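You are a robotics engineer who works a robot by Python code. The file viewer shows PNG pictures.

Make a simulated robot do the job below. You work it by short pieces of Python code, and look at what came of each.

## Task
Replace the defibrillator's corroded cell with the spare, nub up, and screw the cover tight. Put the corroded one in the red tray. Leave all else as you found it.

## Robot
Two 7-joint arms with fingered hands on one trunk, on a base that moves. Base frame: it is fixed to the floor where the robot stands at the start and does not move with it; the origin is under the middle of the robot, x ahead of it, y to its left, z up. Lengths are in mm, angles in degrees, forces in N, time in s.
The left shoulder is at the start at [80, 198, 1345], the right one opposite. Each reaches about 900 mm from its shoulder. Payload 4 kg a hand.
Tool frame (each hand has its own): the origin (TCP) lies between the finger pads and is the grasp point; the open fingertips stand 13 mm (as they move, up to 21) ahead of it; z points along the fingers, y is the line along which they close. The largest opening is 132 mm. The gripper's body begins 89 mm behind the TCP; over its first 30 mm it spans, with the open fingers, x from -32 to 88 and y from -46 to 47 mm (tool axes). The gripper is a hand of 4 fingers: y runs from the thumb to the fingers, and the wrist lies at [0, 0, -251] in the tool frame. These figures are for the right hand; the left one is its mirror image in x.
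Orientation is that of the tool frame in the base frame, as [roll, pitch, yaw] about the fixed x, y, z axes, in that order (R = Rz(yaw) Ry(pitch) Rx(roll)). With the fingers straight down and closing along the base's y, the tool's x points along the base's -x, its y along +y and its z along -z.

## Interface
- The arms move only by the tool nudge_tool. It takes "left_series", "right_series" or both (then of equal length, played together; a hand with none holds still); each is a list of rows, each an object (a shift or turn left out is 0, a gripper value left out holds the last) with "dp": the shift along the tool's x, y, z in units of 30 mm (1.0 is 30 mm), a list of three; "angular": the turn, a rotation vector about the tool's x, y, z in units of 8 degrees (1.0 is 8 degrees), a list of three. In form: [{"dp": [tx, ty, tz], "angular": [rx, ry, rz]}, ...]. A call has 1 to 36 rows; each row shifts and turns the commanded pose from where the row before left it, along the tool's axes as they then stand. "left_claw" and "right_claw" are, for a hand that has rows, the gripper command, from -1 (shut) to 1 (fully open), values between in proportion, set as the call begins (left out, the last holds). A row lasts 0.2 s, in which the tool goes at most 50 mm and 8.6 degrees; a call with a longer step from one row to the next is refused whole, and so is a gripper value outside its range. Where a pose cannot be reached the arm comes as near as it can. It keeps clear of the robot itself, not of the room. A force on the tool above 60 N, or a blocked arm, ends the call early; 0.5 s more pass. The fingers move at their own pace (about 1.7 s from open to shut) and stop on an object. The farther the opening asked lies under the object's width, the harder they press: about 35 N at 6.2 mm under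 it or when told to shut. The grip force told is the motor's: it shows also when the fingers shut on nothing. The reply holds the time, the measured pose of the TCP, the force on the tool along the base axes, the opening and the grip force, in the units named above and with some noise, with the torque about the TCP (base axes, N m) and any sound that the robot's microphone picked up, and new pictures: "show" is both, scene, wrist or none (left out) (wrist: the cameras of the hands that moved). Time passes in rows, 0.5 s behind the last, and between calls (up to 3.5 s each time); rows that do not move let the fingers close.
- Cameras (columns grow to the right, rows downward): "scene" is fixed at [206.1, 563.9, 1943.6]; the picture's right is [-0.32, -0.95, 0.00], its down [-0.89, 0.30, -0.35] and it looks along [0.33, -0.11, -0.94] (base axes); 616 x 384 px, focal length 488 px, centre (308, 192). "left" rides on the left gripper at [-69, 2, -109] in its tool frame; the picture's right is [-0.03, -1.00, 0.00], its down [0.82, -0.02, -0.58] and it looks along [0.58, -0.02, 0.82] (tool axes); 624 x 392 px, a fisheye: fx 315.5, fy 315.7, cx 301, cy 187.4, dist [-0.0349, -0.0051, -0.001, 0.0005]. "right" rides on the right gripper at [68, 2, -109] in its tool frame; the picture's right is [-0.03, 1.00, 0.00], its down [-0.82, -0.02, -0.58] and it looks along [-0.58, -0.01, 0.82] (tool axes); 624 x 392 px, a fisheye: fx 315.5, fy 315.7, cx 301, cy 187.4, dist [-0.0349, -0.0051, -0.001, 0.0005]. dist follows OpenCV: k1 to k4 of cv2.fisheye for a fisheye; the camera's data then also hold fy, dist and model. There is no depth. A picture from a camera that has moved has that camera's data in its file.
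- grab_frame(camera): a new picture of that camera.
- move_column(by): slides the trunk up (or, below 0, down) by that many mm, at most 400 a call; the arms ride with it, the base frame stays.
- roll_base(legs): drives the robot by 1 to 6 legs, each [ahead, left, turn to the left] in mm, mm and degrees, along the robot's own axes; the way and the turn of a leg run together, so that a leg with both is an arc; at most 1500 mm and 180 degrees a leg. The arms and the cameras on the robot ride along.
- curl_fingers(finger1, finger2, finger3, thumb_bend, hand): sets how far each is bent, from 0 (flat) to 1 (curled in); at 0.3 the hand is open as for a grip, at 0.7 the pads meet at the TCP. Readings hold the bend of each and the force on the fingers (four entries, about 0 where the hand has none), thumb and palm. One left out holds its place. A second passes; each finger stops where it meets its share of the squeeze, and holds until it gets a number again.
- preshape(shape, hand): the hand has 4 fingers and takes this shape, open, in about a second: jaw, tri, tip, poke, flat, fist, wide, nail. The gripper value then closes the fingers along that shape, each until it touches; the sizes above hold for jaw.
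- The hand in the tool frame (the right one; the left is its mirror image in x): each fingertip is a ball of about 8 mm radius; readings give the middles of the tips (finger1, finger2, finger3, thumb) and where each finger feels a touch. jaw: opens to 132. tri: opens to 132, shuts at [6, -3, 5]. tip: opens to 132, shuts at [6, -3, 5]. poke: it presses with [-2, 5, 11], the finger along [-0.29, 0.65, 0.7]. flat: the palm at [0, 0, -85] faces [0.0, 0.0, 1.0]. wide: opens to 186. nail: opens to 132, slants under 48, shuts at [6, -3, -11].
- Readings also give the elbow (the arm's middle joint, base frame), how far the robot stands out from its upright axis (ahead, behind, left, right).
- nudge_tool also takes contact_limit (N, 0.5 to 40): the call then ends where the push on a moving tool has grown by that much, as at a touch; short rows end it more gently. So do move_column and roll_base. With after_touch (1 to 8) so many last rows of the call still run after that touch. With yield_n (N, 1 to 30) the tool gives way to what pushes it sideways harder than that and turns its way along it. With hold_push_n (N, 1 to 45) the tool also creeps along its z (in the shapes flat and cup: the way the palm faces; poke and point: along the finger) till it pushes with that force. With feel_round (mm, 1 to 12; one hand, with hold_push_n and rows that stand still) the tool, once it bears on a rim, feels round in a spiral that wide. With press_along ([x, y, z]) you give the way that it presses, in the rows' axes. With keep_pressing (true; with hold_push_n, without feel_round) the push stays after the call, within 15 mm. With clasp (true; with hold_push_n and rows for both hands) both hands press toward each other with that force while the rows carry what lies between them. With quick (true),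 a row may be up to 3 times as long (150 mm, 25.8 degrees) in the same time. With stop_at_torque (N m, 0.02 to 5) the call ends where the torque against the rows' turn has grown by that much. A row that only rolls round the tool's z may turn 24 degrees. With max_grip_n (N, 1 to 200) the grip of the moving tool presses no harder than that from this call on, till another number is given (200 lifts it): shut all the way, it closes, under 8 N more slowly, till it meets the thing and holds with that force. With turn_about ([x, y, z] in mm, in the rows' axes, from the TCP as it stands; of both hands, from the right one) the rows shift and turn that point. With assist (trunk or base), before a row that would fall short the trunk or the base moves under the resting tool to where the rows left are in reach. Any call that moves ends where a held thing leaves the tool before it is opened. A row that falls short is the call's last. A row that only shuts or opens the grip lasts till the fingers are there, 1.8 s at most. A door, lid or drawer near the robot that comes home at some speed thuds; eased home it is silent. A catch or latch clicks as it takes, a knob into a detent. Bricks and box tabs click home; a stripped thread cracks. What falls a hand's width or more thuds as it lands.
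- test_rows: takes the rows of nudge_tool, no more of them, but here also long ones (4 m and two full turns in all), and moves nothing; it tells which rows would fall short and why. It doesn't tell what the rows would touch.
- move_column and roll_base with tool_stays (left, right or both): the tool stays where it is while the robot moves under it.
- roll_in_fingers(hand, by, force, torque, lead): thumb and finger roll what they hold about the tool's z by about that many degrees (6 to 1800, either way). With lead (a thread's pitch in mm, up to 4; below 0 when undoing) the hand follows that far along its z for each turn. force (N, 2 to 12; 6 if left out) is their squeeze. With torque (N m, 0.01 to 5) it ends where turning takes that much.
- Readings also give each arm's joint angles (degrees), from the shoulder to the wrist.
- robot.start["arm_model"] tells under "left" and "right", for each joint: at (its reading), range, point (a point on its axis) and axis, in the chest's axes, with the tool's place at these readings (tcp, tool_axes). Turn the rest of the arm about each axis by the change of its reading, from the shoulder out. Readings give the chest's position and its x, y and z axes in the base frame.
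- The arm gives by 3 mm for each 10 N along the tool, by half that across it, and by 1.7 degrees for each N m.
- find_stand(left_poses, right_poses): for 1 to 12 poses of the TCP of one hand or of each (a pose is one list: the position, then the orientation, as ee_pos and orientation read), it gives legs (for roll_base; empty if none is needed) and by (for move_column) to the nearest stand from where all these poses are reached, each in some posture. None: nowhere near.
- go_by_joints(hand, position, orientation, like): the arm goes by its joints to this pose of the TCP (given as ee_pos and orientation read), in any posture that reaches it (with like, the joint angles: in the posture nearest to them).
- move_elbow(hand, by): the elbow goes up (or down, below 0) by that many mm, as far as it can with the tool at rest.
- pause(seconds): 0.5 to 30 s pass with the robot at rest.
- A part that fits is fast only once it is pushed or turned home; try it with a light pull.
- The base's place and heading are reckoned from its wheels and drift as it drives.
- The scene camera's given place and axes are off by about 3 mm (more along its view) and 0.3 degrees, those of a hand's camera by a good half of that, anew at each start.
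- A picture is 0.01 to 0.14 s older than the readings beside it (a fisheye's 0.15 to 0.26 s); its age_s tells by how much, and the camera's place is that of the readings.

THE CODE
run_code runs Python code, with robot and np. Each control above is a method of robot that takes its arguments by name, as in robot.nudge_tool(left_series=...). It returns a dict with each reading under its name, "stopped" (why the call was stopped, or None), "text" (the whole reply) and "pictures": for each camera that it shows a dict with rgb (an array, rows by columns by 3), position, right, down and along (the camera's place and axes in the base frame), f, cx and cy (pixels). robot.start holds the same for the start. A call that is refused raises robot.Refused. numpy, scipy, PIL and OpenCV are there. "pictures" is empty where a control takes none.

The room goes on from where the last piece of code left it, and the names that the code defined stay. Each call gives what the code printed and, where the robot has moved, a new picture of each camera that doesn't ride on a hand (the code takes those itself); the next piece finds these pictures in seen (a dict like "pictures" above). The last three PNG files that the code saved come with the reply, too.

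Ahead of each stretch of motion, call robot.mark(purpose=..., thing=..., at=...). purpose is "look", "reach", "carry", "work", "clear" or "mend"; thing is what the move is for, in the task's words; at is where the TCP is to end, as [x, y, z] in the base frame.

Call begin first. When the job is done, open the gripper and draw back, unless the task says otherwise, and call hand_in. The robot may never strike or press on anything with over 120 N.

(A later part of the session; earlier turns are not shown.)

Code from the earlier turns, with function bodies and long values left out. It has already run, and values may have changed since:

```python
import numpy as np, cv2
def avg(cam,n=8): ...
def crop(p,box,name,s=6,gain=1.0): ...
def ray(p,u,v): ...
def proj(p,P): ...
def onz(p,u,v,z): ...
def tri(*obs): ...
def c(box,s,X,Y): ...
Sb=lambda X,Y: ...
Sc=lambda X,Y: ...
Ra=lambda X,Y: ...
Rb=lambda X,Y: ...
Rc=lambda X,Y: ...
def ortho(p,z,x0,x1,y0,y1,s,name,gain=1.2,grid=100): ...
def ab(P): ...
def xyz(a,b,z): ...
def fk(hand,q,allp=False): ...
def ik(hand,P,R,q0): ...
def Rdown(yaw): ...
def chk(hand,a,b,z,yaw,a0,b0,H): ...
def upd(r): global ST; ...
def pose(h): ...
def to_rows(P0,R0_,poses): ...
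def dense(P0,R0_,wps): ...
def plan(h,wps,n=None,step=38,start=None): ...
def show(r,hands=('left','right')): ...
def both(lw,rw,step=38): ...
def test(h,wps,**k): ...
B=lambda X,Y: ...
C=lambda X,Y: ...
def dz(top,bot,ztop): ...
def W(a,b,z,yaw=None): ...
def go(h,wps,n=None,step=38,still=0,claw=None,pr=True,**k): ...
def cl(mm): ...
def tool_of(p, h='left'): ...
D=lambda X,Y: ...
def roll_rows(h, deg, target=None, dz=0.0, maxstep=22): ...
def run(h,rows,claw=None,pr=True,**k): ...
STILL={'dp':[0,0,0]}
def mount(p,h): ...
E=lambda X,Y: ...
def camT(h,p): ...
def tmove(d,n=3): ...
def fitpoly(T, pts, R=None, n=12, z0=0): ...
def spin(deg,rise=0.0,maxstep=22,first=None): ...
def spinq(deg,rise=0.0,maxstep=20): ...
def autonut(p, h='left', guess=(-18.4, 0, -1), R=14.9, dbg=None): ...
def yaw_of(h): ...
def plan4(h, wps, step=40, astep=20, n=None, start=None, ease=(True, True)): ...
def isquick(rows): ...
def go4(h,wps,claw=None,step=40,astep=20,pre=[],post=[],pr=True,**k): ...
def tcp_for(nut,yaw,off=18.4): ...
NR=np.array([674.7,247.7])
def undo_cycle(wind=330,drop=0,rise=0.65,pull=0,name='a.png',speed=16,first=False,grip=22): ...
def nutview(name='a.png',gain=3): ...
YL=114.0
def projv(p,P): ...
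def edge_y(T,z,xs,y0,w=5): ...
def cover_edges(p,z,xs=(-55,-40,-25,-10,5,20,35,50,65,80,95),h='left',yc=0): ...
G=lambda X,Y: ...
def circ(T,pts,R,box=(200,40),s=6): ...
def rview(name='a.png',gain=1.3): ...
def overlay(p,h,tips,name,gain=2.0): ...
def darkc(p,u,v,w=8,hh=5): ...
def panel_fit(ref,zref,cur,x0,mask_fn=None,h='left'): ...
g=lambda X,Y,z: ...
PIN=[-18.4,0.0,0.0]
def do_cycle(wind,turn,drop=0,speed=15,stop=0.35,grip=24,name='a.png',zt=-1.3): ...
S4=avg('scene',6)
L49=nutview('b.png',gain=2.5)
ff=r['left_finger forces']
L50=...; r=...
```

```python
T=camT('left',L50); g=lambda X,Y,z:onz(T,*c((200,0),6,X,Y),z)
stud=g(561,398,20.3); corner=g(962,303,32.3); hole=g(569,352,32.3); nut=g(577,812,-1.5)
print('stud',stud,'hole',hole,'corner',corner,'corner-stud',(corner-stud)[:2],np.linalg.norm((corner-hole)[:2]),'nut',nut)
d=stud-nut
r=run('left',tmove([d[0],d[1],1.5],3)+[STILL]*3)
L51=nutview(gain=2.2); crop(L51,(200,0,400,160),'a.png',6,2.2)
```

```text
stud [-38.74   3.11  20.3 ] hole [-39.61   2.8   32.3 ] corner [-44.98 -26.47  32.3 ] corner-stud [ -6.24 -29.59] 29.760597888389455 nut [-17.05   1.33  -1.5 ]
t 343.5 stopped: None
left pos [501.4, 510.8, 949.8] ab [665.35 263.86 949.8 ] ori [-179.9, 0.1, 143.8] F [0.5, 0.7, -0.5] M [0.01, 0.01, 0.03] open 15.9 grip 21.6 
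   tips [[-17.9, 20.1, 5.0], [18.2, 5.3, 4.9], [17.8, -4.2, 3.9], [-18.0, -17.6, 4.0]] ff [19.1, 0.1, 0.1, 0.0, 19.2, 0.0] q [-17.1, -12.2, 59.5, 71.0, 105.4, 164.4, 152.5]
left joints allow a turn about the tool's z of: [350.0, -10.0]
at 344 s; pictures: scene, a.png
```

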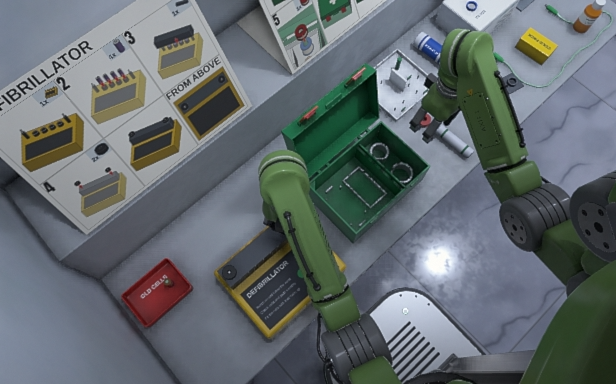

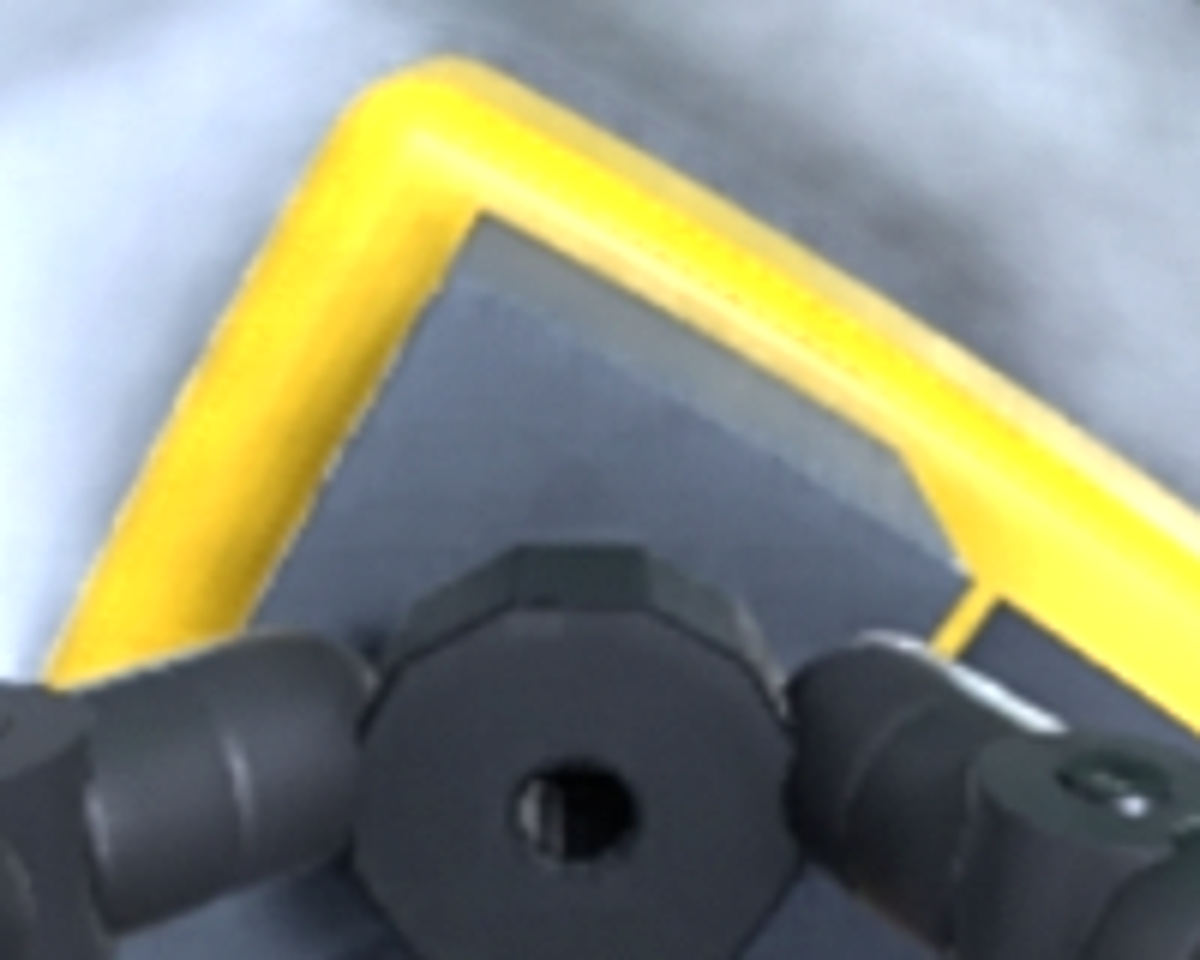

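```python
T=camT('left',L51); g=lambda X,Y,z:onz(T,*c((200,0),6,X,Y),z)
for z in(29,30.3,31.5): print(z,g(975,580,z)[:2]-(corner-stud)[:2]-nut[:2])
e=np.clip(g(975,580,30.3)[:2]-(corner-stud)[:2]-nut[:2],-2,2)*0.7
rows=[{'dp':[float(e[0]/30),float(e[1]/30),1/30]}]+[{'dp':[0,0,2/30]}]*9+[STILL]
r=run('left',rows,contact_limit=4.5); print(e,r.get('left_touch'))
L52=nutview(gain=2.5); print(autonut(L52,guess=(-17,1.3,-1)))
```

```text
29 [-0.24 -0.53]
30.3 [ 0.19 -0.81]
31.5 [ 0.58 -1.07]
t 345.7 stopped: stopped in row 8 (left hand): the force on the tool changed by as much as was asked; the commanded pose now lies on the row's line, as far along as the tool got
left pos [503.6, 507.0, 939.9] ab [665.83 259.5  939.9 ] ori [-179.9, 0.2, 143.8] F [-1.4, -0.9, 2.0] M [0.01, 0.0, -0.02] open 15.9 grip 22.5 
   tips [[-18.2, 19.5, 3.9], [18.2, 5.3, 4.9], [17.8, -4.2, 3.9], [-18.0, -17.6, 4.0]] ff [20.0, 0.0, 0.0, 0.0, 21.1, 0.0] q [-17.2, -10.6, 54.9, 73.6, 107.1, 162.7, 154.2]
left joints allow a turn about the tool's z of: [350.0, -10.0] | stopped in row 8 (left hand): the force on the tool changed by as much as was asked; the commanded pose now lies on the row's line, as far along as the tool got
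[ 0.13 -0.57] [[-18.5, 15.0, 4.0], None, None, [-18.1, -13.7, 3.8]]
(array([-15.62,   1.08,  -1.07,  13.54]), np.float64(-3.94))
at 346 s; pictures: scene, a.png
```

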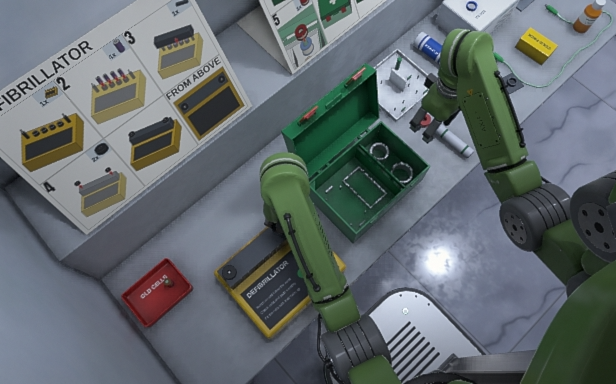

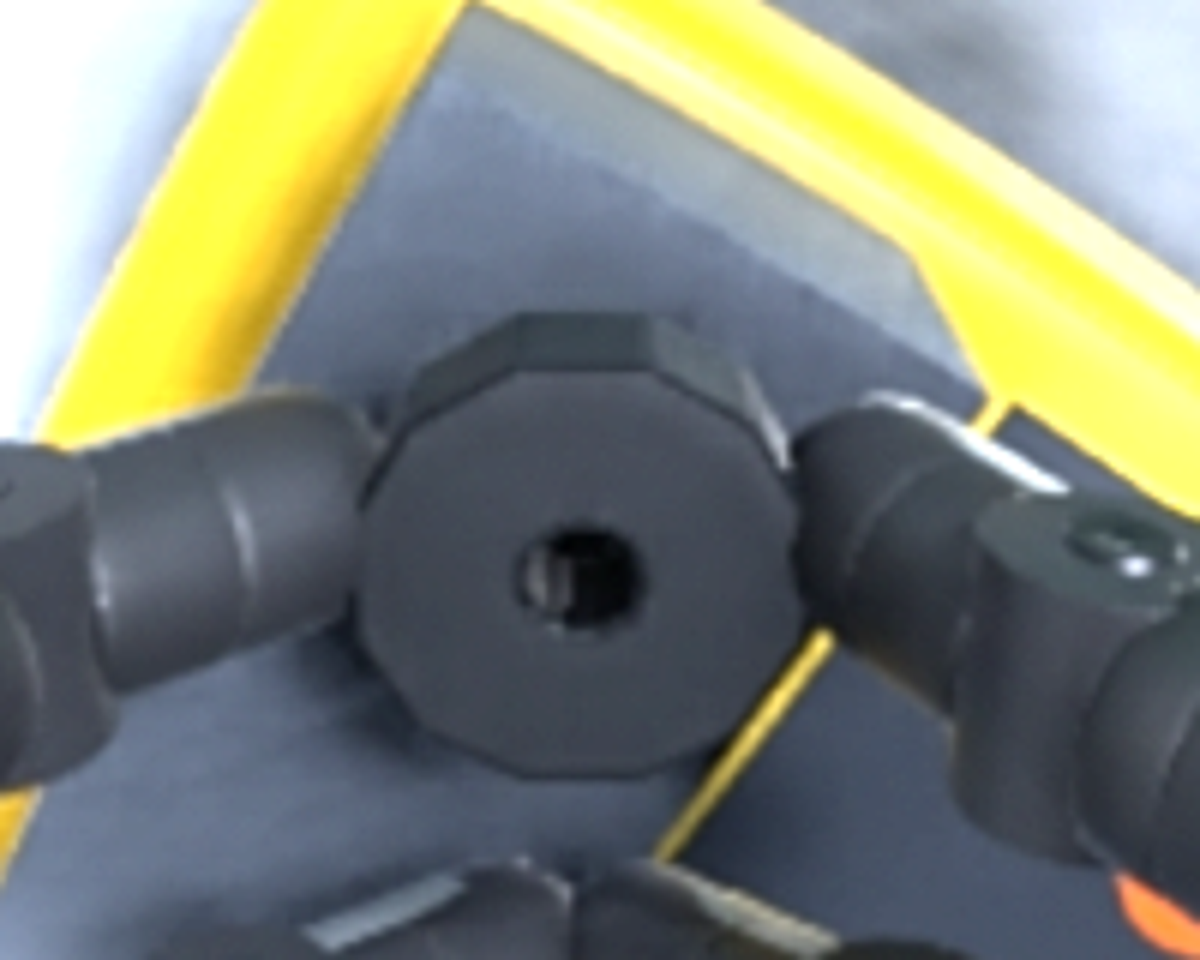

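```python
robot.mark(purpose='work',thing="cover's right thumb nut",at=list(xyz(*tcp_for(NR,174),936)))
P1=[-16.3,1.1,0.0]
rows=[{'angular':[0,0,4/8]}]+[{'angular':[0,0,8.5/8]}]*35
r=run('left',rows,turn_about=P1,hold_push_n=3,stop_at_torque=0.3); print(r.get('left_touch'))
L53=nutview(gain=3); print(autonut(L53,guess=(-16.5,1,-1)))
if not r['stopped']:
    r=run('left',[{'dp':[0,0,-1.2/30]}]*4+[STILL]*3,contact_limit=7); print(r.get('left_touch'),r.get('left_mean force'))
```

```text
t 353.3 stopped: None
left pos [501.2, 491.6, 938.4] ab [657.39 246.39 938.4 ] ori [179.6, 0.1, -157.6] F [-2.1, 1.0, 3.3] M [0.02, -0.05, 0.07] open 16.4 grip 22.1 
   tips [[-18.2, 19.5, 3.9], [18.2, 5.3, 4.9], [17.8, -4.2, 3.9], [-18.0, -17.6, 4.0]] ff [22.0, 0.0, 0.1, 0.1, 20.8, 0.1] q [-19.8, -27.7, 96.5, 32.6, 134.7, 126.7, -116.5]
left joints allow a turn about the tool's z of: [50.0, -310.0]
[[-18.7, 16.2, 3.8], None, None, [-17.7, -13.2, 4.1]]
(array([-17.98,   1.71,  -5.43,  15.55]), np.float64(-4.56))
t 354.9 stopped: stopped in row 6 (left hand): the force on the tool changed by as much as was asked; the commanded pose now lies on the row's line, as far along as the tool got
left pos [502.4, 492.2, 939.0] ab [658.73 246.45 939.  ] ori [179.6, -0.5, -157.5] F [-1.0, -1.3, -2.6] M [-0.03, 0.06, -0.02] open 16.0 grip 21.7 
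   tips [[-17.1, 19.8, 4.8], [18.2, 5.3, 4.9], [17.8, -4.2, 3.9], [-18.0, -17.6, 4.0]] ff [19.9, 0.1, 0.0, 0.0, 20.3, 0.0] q [-19.8, -26.9, 95.1, 34.7, 132.7, 129.9, -118.5]
left joints allow a turn about the tool's z of: [50.0, -310.0] | stopped in row 6 (left hand): the force on the tool changed by as much as was asked; the commanded pose now lies on the row's line, as far along as the tool got
[[-19.6, 16.4, 5.3], None, None, [-17.9, -12.9, 3.3]] [-2.27, 0.69, -7.04]
at 355 s; pictures: scene, a.png
```

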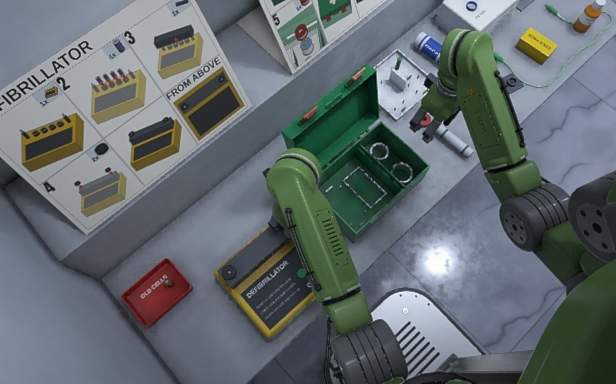

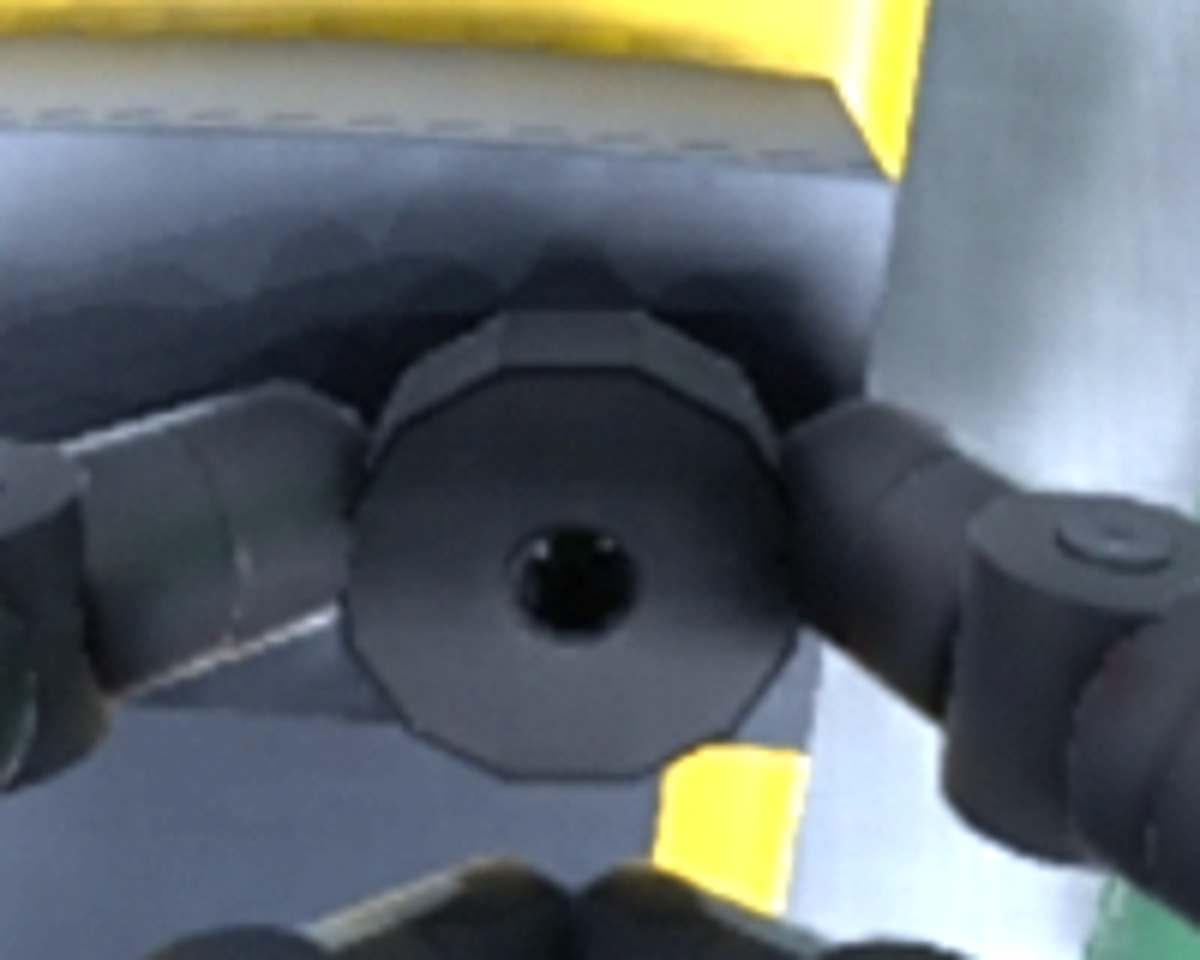

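```python
def do_cycle(wind,turn,drop=0,speed=15,stop=0.35,grip=24,name='a.png',zt=-1.3,shift=(0,0)):
    sh={'dp':[shift[0]/30,shift[1]/30,0.]}
    r=run('left',[STILL,sh]+spinq(-wind,-drop,22)+[STILL]*2,claw=cl(44),turn_about=PIN,quick=True,pr=False)
    if r['stopped']: show(r,['left']); return r
    p=nutview('b.png'); x,_=autonut(p,guess=(-18.4,0,-1.5)); xe=-69+(x[0]+69)*(zt+109)/(x[2]+109)
    print('open:',x,'xe %.2f'%xe,r['left_ee_pos'],r['left_orientation'],r['left_joint angles'][-1])
    d=np.clip([xe+18.8,x[1]-0.1,0],-2,2)*0.6
    r=run('left',[{'dp':[float(v) for v in d/30]}]+[STILL]*3,claw=-1,max_grip_n=grip,pr=False)
    if speed>8.6: rows=[STILL]*2+spinq(turn,-0.7*turn/360,speed); k=dict(quick=True)
    else:
        n=min(34,int(np.ceil(turn/speed))); rows=[STILL]*2+[{'dp':[0,0,0.7*speed/360/30],'angular':[0,0,speed/8]}]*n; k={}
    y0=r['left_joint angles'][-1]
    r=run('left',rows,turn_about=PIN,stop_at_torque=stop,pr=False,**k)
    r['pic']=nutview(name)
    print('t',r['t'],r['stopped'],'\n  pos',r['left_ee_pos'],r['left_orientation'],'F',r['left_contact_force'],'M',r['left_moment'],'ff',r['left_finger forces'],'j7',y0,r['left_joint angles'][-1],[l for l in r['text'].split('\n') if 'sound' in l or 'click' in l or 'crack' in l])
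    return r
robot.mark(purpose='work',thing="the cover's right thumb nut",at=[502,492,937])
r=do_cycle(301,330,drop=1.2,shift=(1.7,1.2))
```

```text
open: [-18.89  -0.17  -2.27  13.68] xe -18.43 [501.7, 510.6, 938.2] [-179.8, -0.5, 143.5] 151.5
t 368.5 None 
  pos [498.6, 499.9, 937.4] [179.9, -0.8, 173.7] F [-0.8, -0.5, 0.2] M [0.03, 0.03, 0.0] ff [21.4, 0.0, 0.1, 0.1, 22.3, 0.1] j7 151.3 -149.1 []
at 369 s; pictures: scene, b.png, a.png
```

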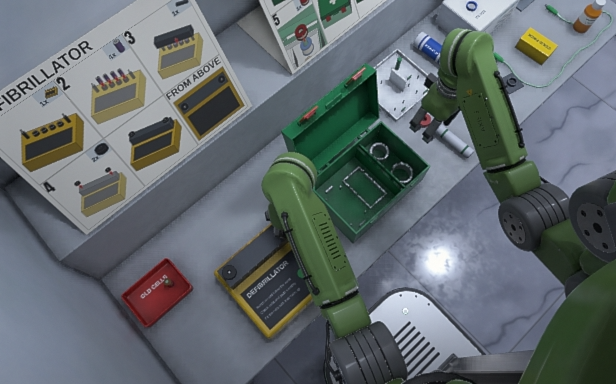

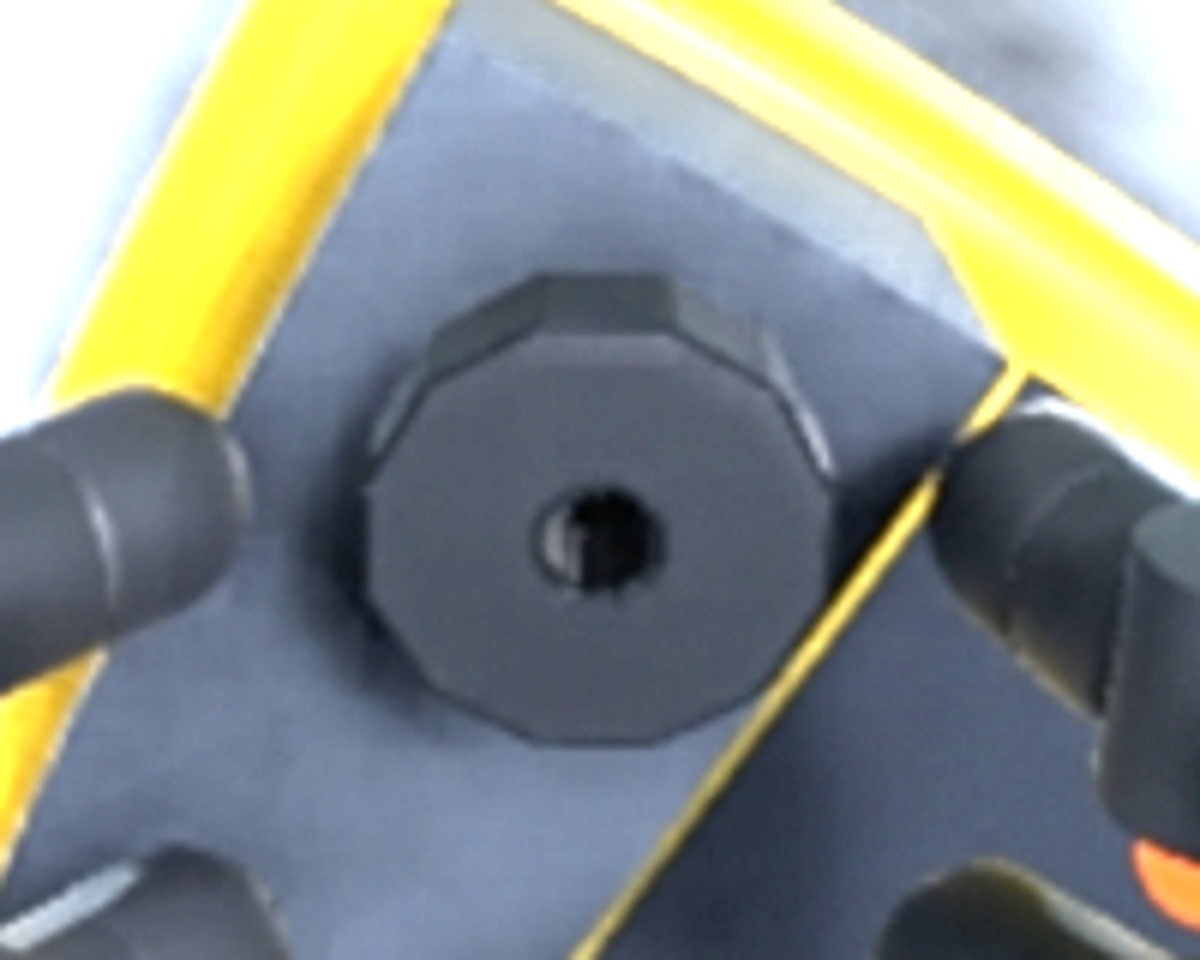

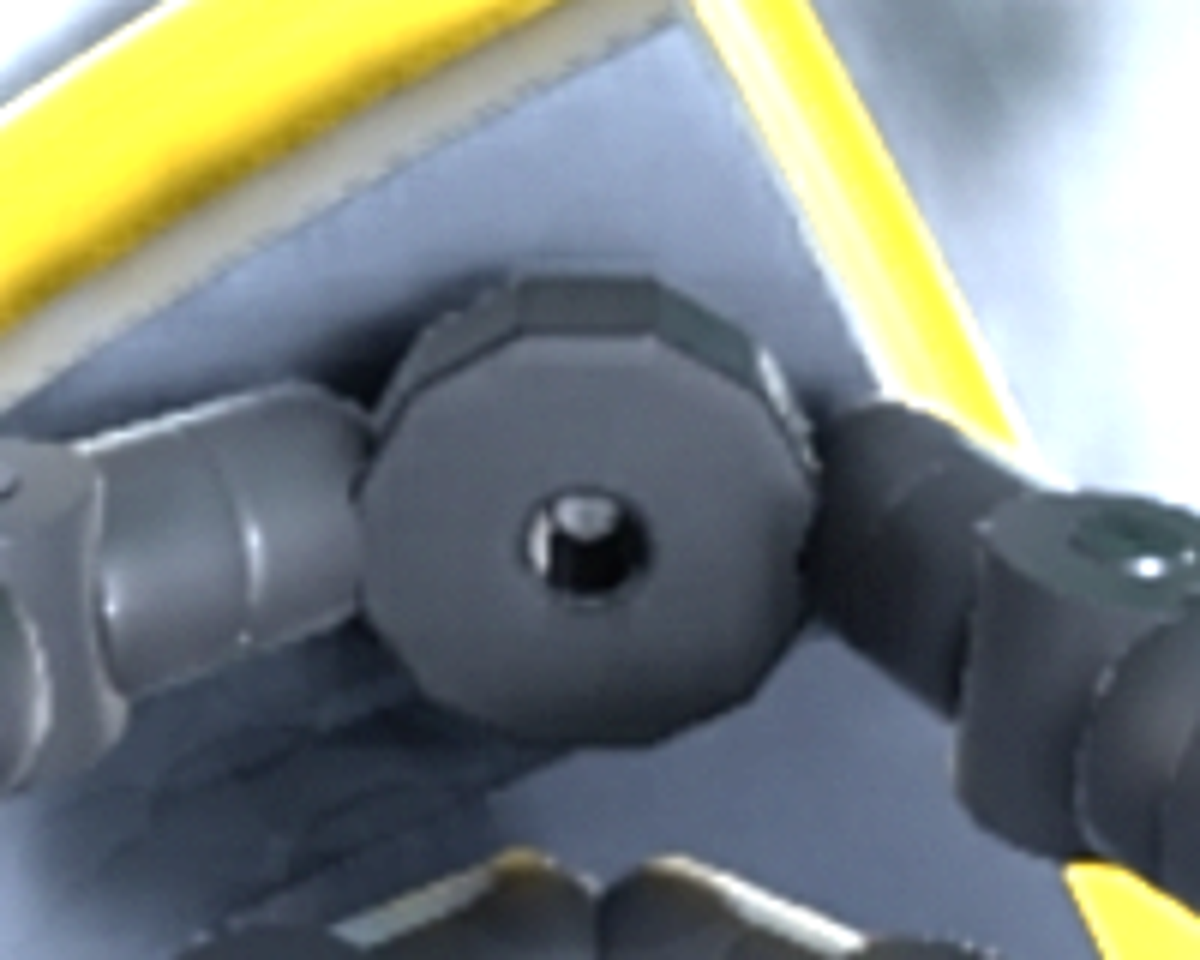

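```python
for i in range(2):
    r=do_cycle(330,330,name='a%d.png'%i)
    if r['stopped']: break
```

```text
open: [-19.36  -0.55  -1.33  13.22] xe -19.35 [501.4, 509.8, 938.1] [-180.0, -0.5, 143.5] 151.4
t 381.8 None 
  pos [498.0, 501.6, 937.8] [179.7, -0.7, 173.7] F [0.3, 0.8, -0.3] M [0.03, 0.1, 0.02] ff [21.9, 0.0, 0.1, 0.0, 21.3, 0.1] j7 151.2 -148.0 []
open: [-18.24  -0.08   0.7  -15.69] xe -19.17 [501.7, 510.6, 939.9] [-180.0, -0.4, 143.5] 151.6
t 395.5 None 
  pos [498.3, 501.7, 937.5] [179.7, -0.7, 173.2] F [-4.6, -0.1, -0.4] M [0.03, 0.06, 0.02] ff [22.7, 0.1, 0.0, 0.1, 23.0, 0.0] j7 151.7 -148.0 []
at 396 s; pictures: scene, a0.png, b.png, a1.png
```

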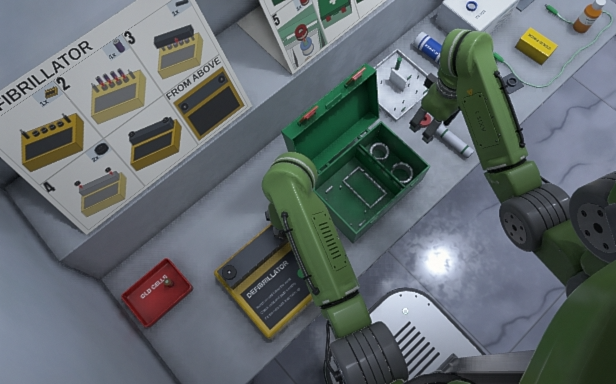

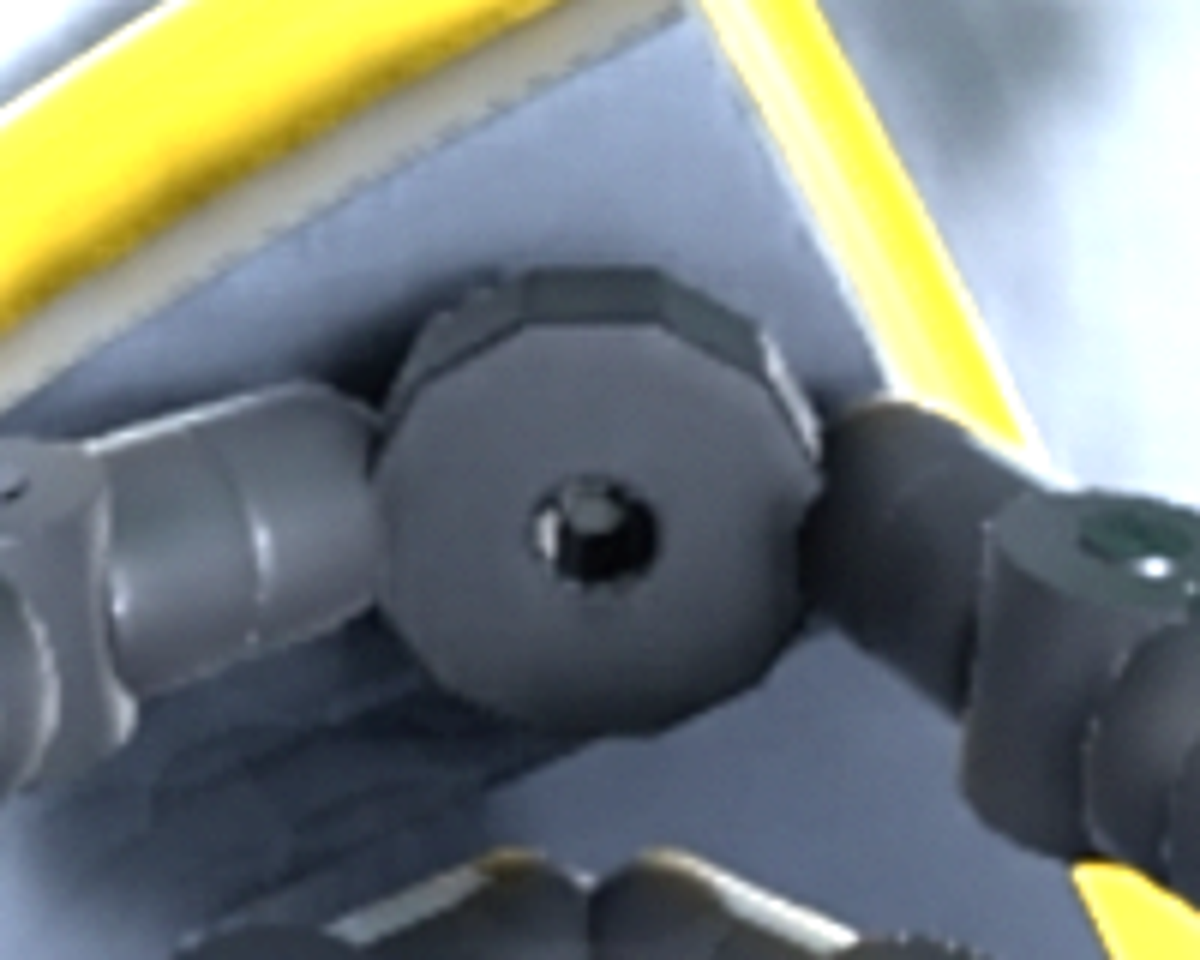

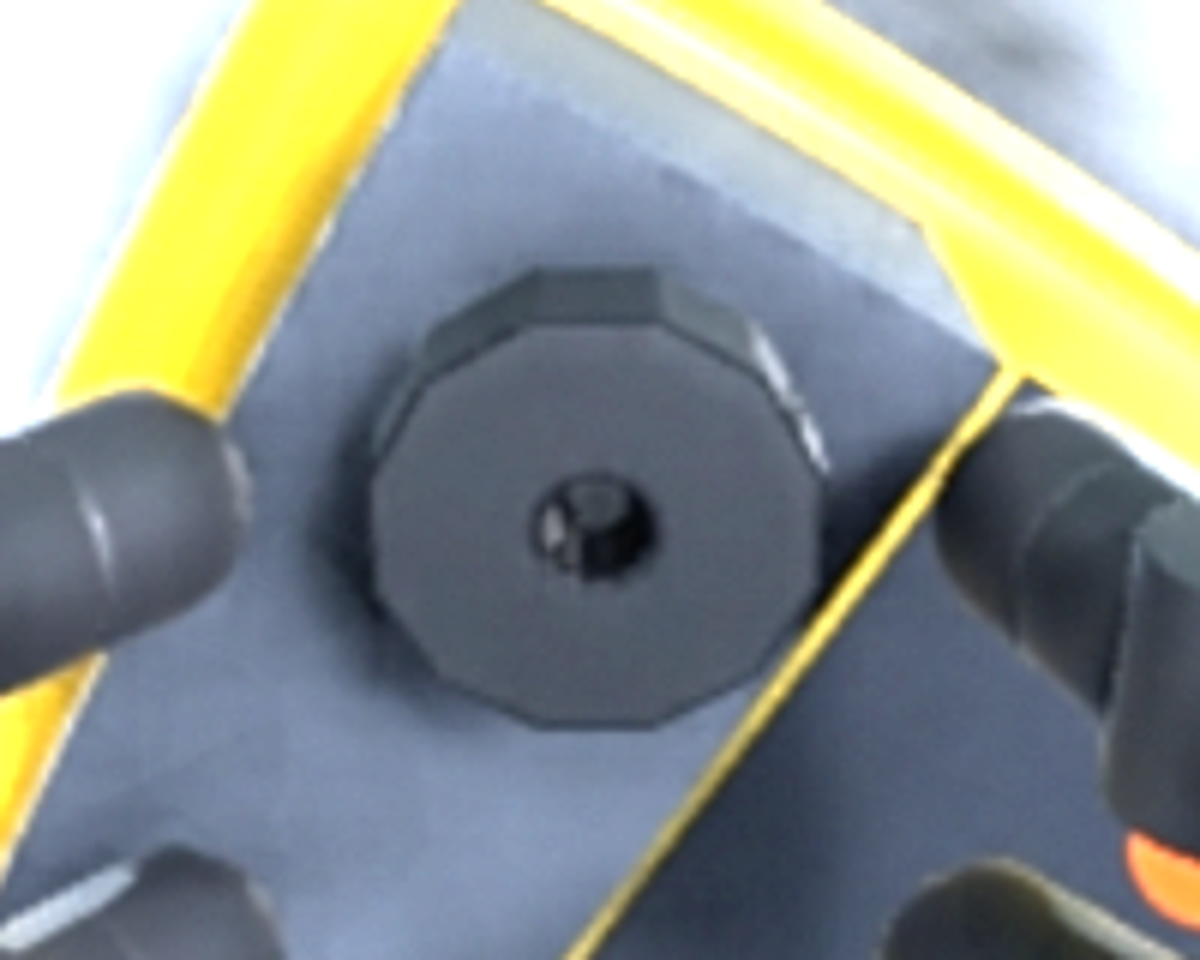

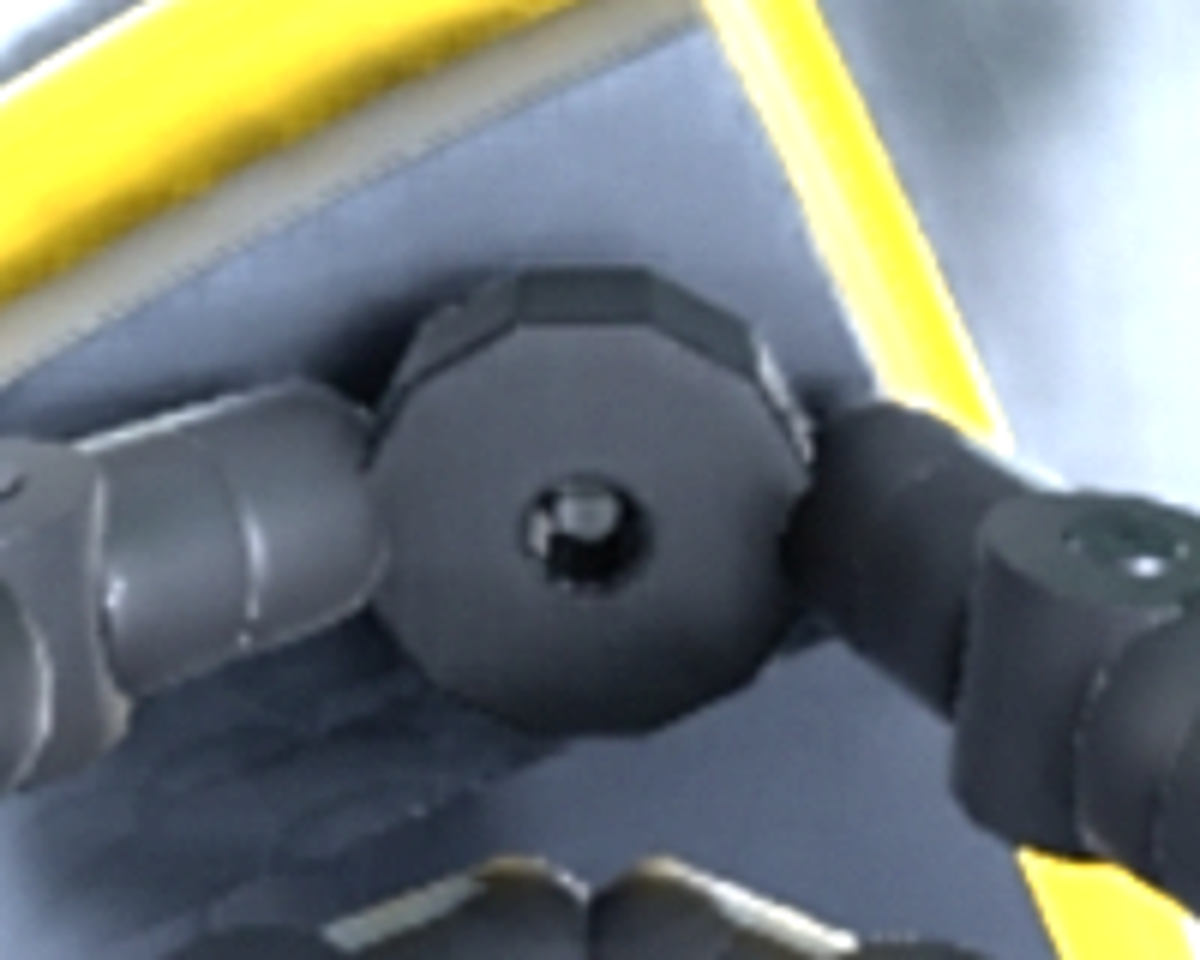

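```python
r=do_cycle(330,285,drop=2.0,speed=8.4,stop=0.25,grip=28)
print(r['text'])
```

```text
open: [-19.14   0.1   -2.43  13.38] xe -18.61 [500.5, 511.0, 935.7] [-179.9, -0.7, 143.5] 151.4
t 411.2 stopped in row 31 (left hand): the torque grew by the amount asked; the commanded pose is now the measured one 
  pos [516.4, 481.3, 934.9] [179.5, -0.2, -91.5] F [0.1, -1.5, -1.1] M [-0.06, 0.02, 0.22] ff [27.1, 0.1, 0.0, 0.1, 26.4, 0.0] j7 151.4 -53.0 []
t: 411.2
left_ee_pos: [516.4, 481.3, 934.9]
left_orientation: [179.5, -0.2, -91.5]
left_contact_force: [0.1, -1.5, -1.1]
left_moment: [-0.06, 0.02, 0.22]
left_opening: 15.9
left_finger_force: 28.1
left_shape: jaw
left_bend: [0.63, 0.72, 0.72, 0.63]
left_finger forces: [27.1, 0.1, 0.0, 0.1, 26.4, 0.0]
left_fingertips: [[-18.1, 19.7, 4.2], [17.6, 5.5, 4.1], [18.2, -4.0, 4.2], [-19.9, -19.0, 4.2]]
left_touch: [[-19.4, 15.2, 3.4], -, -, [-19.5, -14.2, 3.1]]
left_joint angles: [-21.4, -20.5, 84.4, 40.9, 131.0, 133.1, -53.0]
left_elbow: [212.6, 466.6, 1143.8]
right_ee_pos: [617.9, 140.4, 973.7]
right_orientation: [-179.9, -0.2, -154.8]
right_contact_force: [-0.5, 0.7, 0.4]
right_moment: [-0.03, 0.01, -0.01]
right_opening: 39.5
right_finger_force: 0.1
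right_shape: jaw
right_bend: [0.58, 0.58, 0.58, 0.58]
right_finger forces: [0.1, 0.0, 0.0, 0.1, 0.0, 0.1]
right_fingertips: [[18.3, 28.5, 5.0], [-17.8, 27.4, 4.8], [-18.3, -29.4, 4.6], [17.6, -27.9, 5.7]]
right_joint angles: [17.6, -34.2, 87.3, 61.4, 115.9, 152.6, 7.0]
right_elbow: [327.3, 108.9, 1128.1]
left joints allow a turn about the tool's z of: [120.0, -250.0]
trunk travel left (down, up): [-752.0, 88.0]
robot x, y, heading: [113.8, 253.4, 23.9]
stands out: [531.0, 275.0, 289.0, 372.0]
chest position: [114.2, 250.4, 1342.1]
chest axes: [[0.9151, 0.4032, -0.0017], [-0.4032, 0.9151, 0.0006], [0.0018, 0.0001, 1.0]]
stopped in row 31 (left hand): the torque grew by the amount asked; the commanded pose is now the measured one
at 411 s; pictures: scene, b.png, a.png
```

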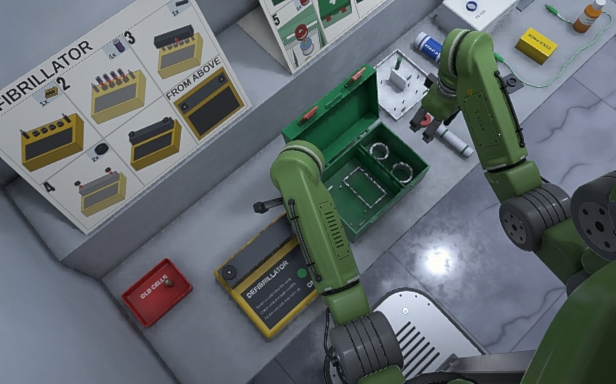

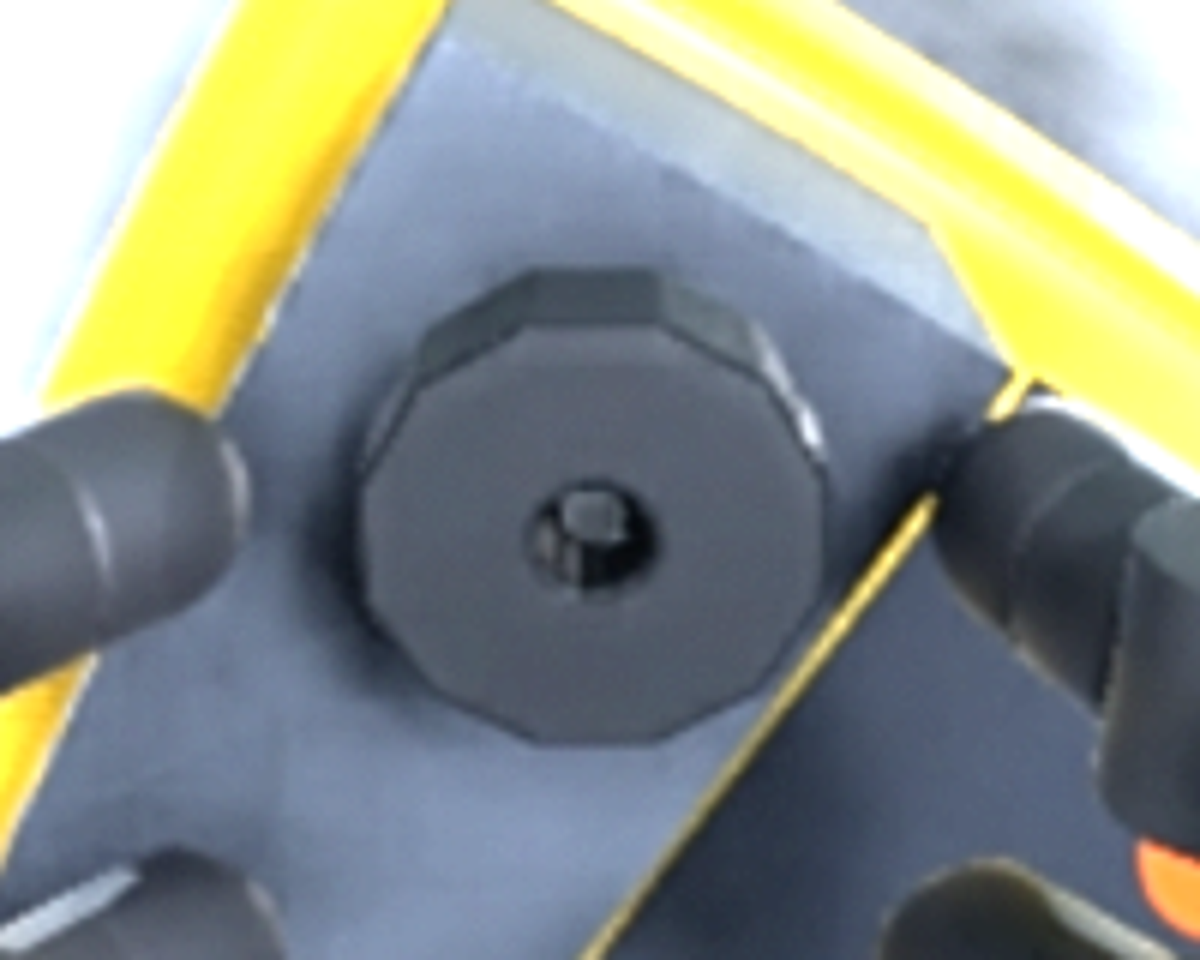

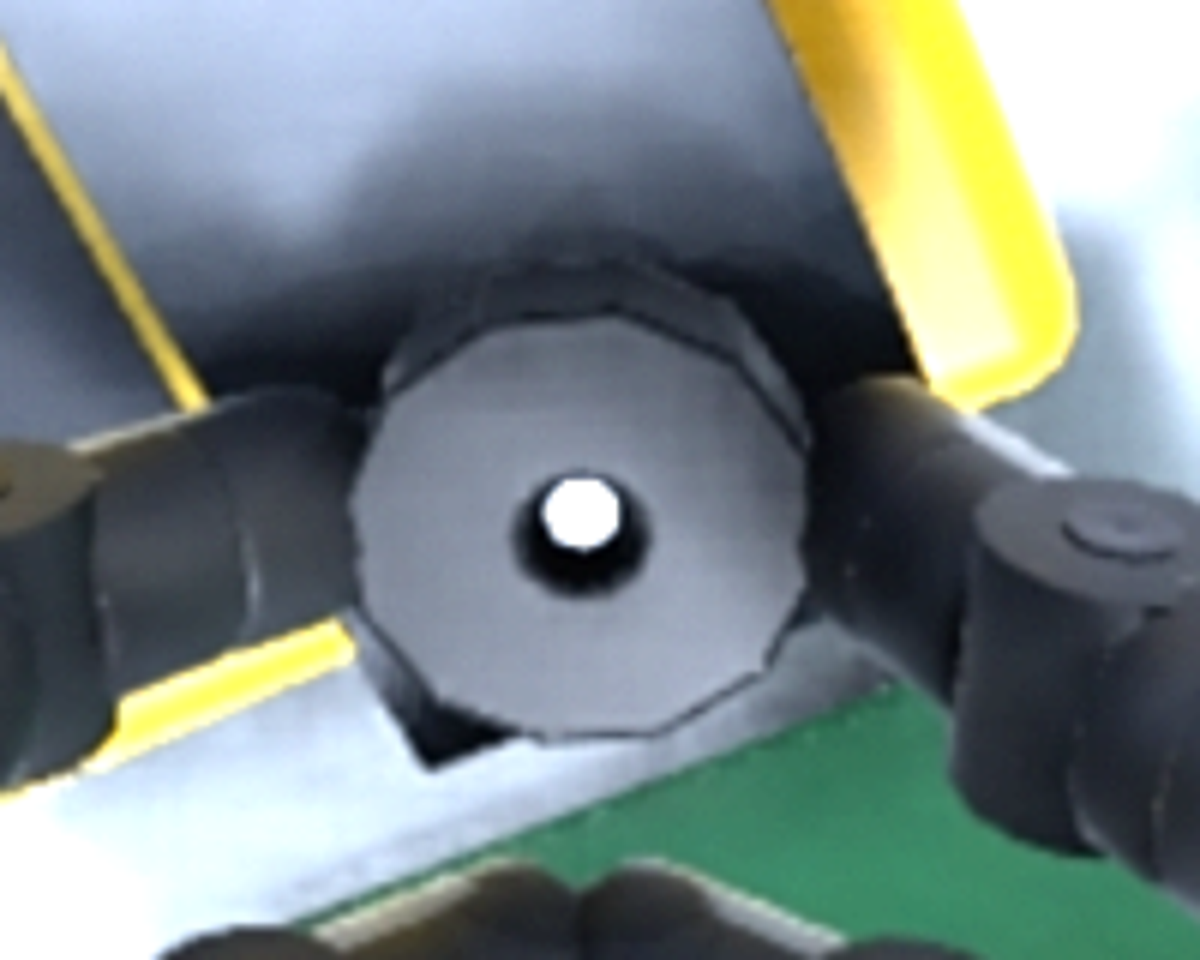

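```python
p0=r['pic']; print(autonut(p0))
r=run('left',[{'angular':[0,0,1.5/8]}]*12+[STILL]*2,turn_about=PIN,stop_at_torque=0.25)
p1=nutview('a.png'); print(autonut(p1))
print([l for l in r['text'].split('\n') if 'sound' in l or 'click' in l or 'crack' in l], r['left_moment'])
```

```text
(array([-18.64,   1.18,   0.46,   8.63]), np.float64(-5.59))
t 415.6 stopped: stopped in row 12 (left hand): the torque grew by the amount asked; the commanded pose is now the measured one
left pos [510.8, 480.4, 934.3] ab [661.63 232.26 934.3 ] ori [179.2, -0.3, -106.5] F [-0.9, -1.2, 1.9] M [0.01, -0.06, 0.32] open 15.9 grip 28.2 
   tips [[-18.1, 19.7, 4.2], [17.6, 5.5, 4.1], [18.2, -4.0, 4.2], [-18.5, -18.8, 4.9]] ff [29.0, 0.1, 0.0, 0.0, 28.0, 0.0] q [-21.2, -22.1, 86.6, 40.0, 131.0, 133.1, -68.1]
left joints allow a turn about the tool's z of: [100.0, -260.0] | stopped in row 12 (left hand): the torque grew by the amount asked; the commanded pose is now the measured one
(array([-19.03,   1.25,  -2.73,   0.42]), np.float64(-5.15))
[] [0.01, -0.06, 0.32]
at 416 s; pictures: scene, a.png
```

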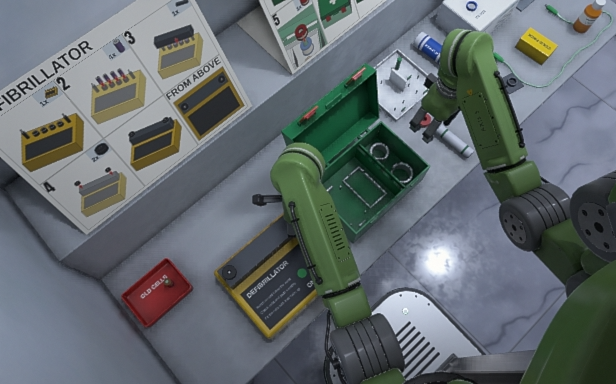

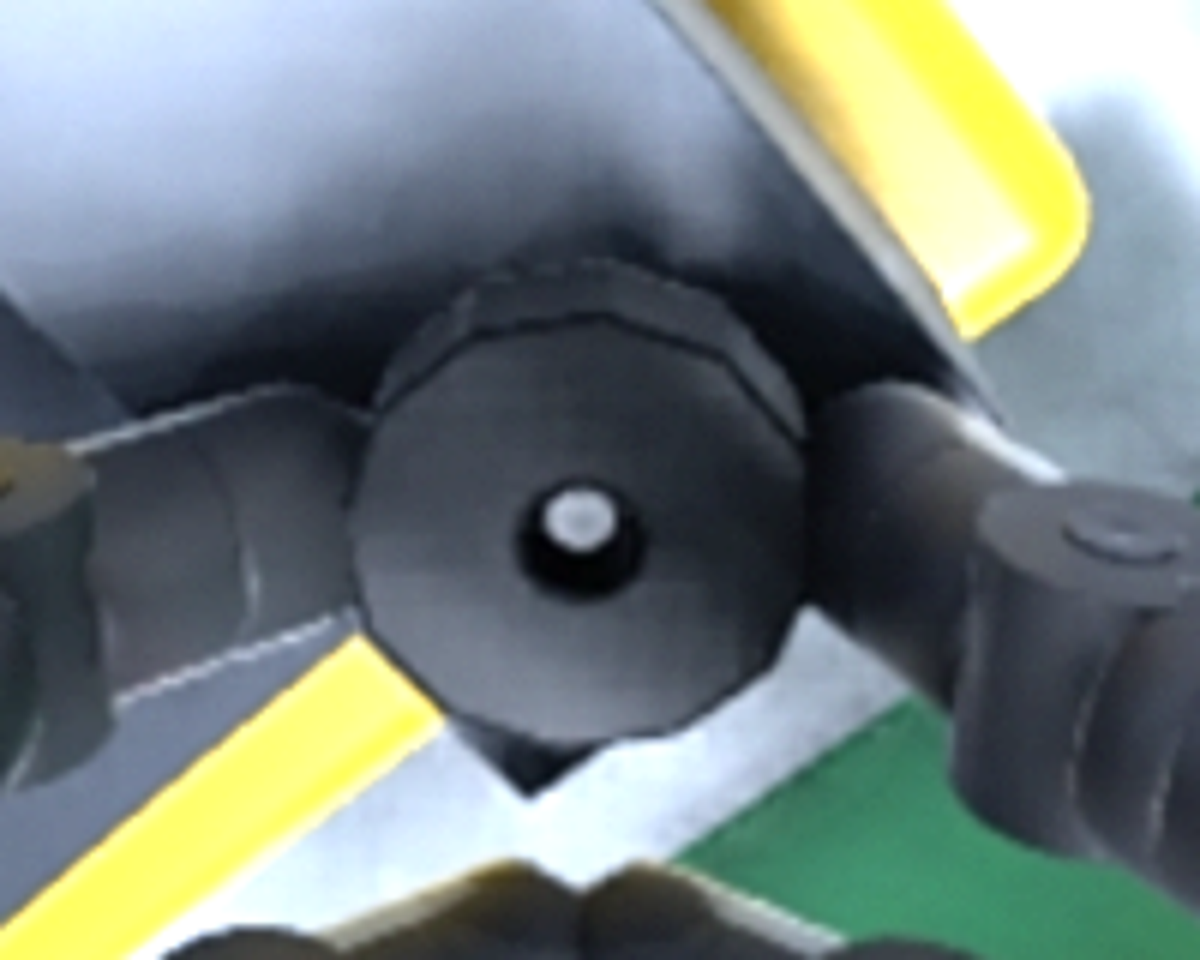

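```python
r=run('left',[{'angular':[0,0,1.5/8]}]*6+[STILL]*2,turn_about=PIN,stop_at_torque=0.2)
p2=nutview('a.png'); print(autonut(p2))
print([l for l in r['text'].split('\n') if 'sound' in l or 'click' in l or 'crack' in l], r['left_moment'])
```

```text
t 418.1 stopped: None
left pos [506.8, 479.5, 934.2] ab [657.61 233.06 934.2 ] ori [179.2, -0.5, -115.9] F [-2.2, -4.8, 0.6] M [-0.02, -0.03, 0.2] open 15.6 grip 27.7 
   tips [[-17.2, 18.9, 3.4], [17.6, 5.5, 4.1], [18.2, -4.0, 4.2], [-18.6, -19.9, 4.8]] ff [26.9, 0.0, 0.0, 0.0, 24.4, 0.1] q [-21.2, -23.3, 88.0, 40.1, 130.8, 133.5, -77.8]
left joints allow a turn about the tool's z of: [90.0, -270.0]
(array([-21.4 ,   0.83,  -2.12,  27.35]), np.float64(-5.56))
[] [-0.02, -0.03, 0.2]
at 418 s; pictures: scene, a.png
```

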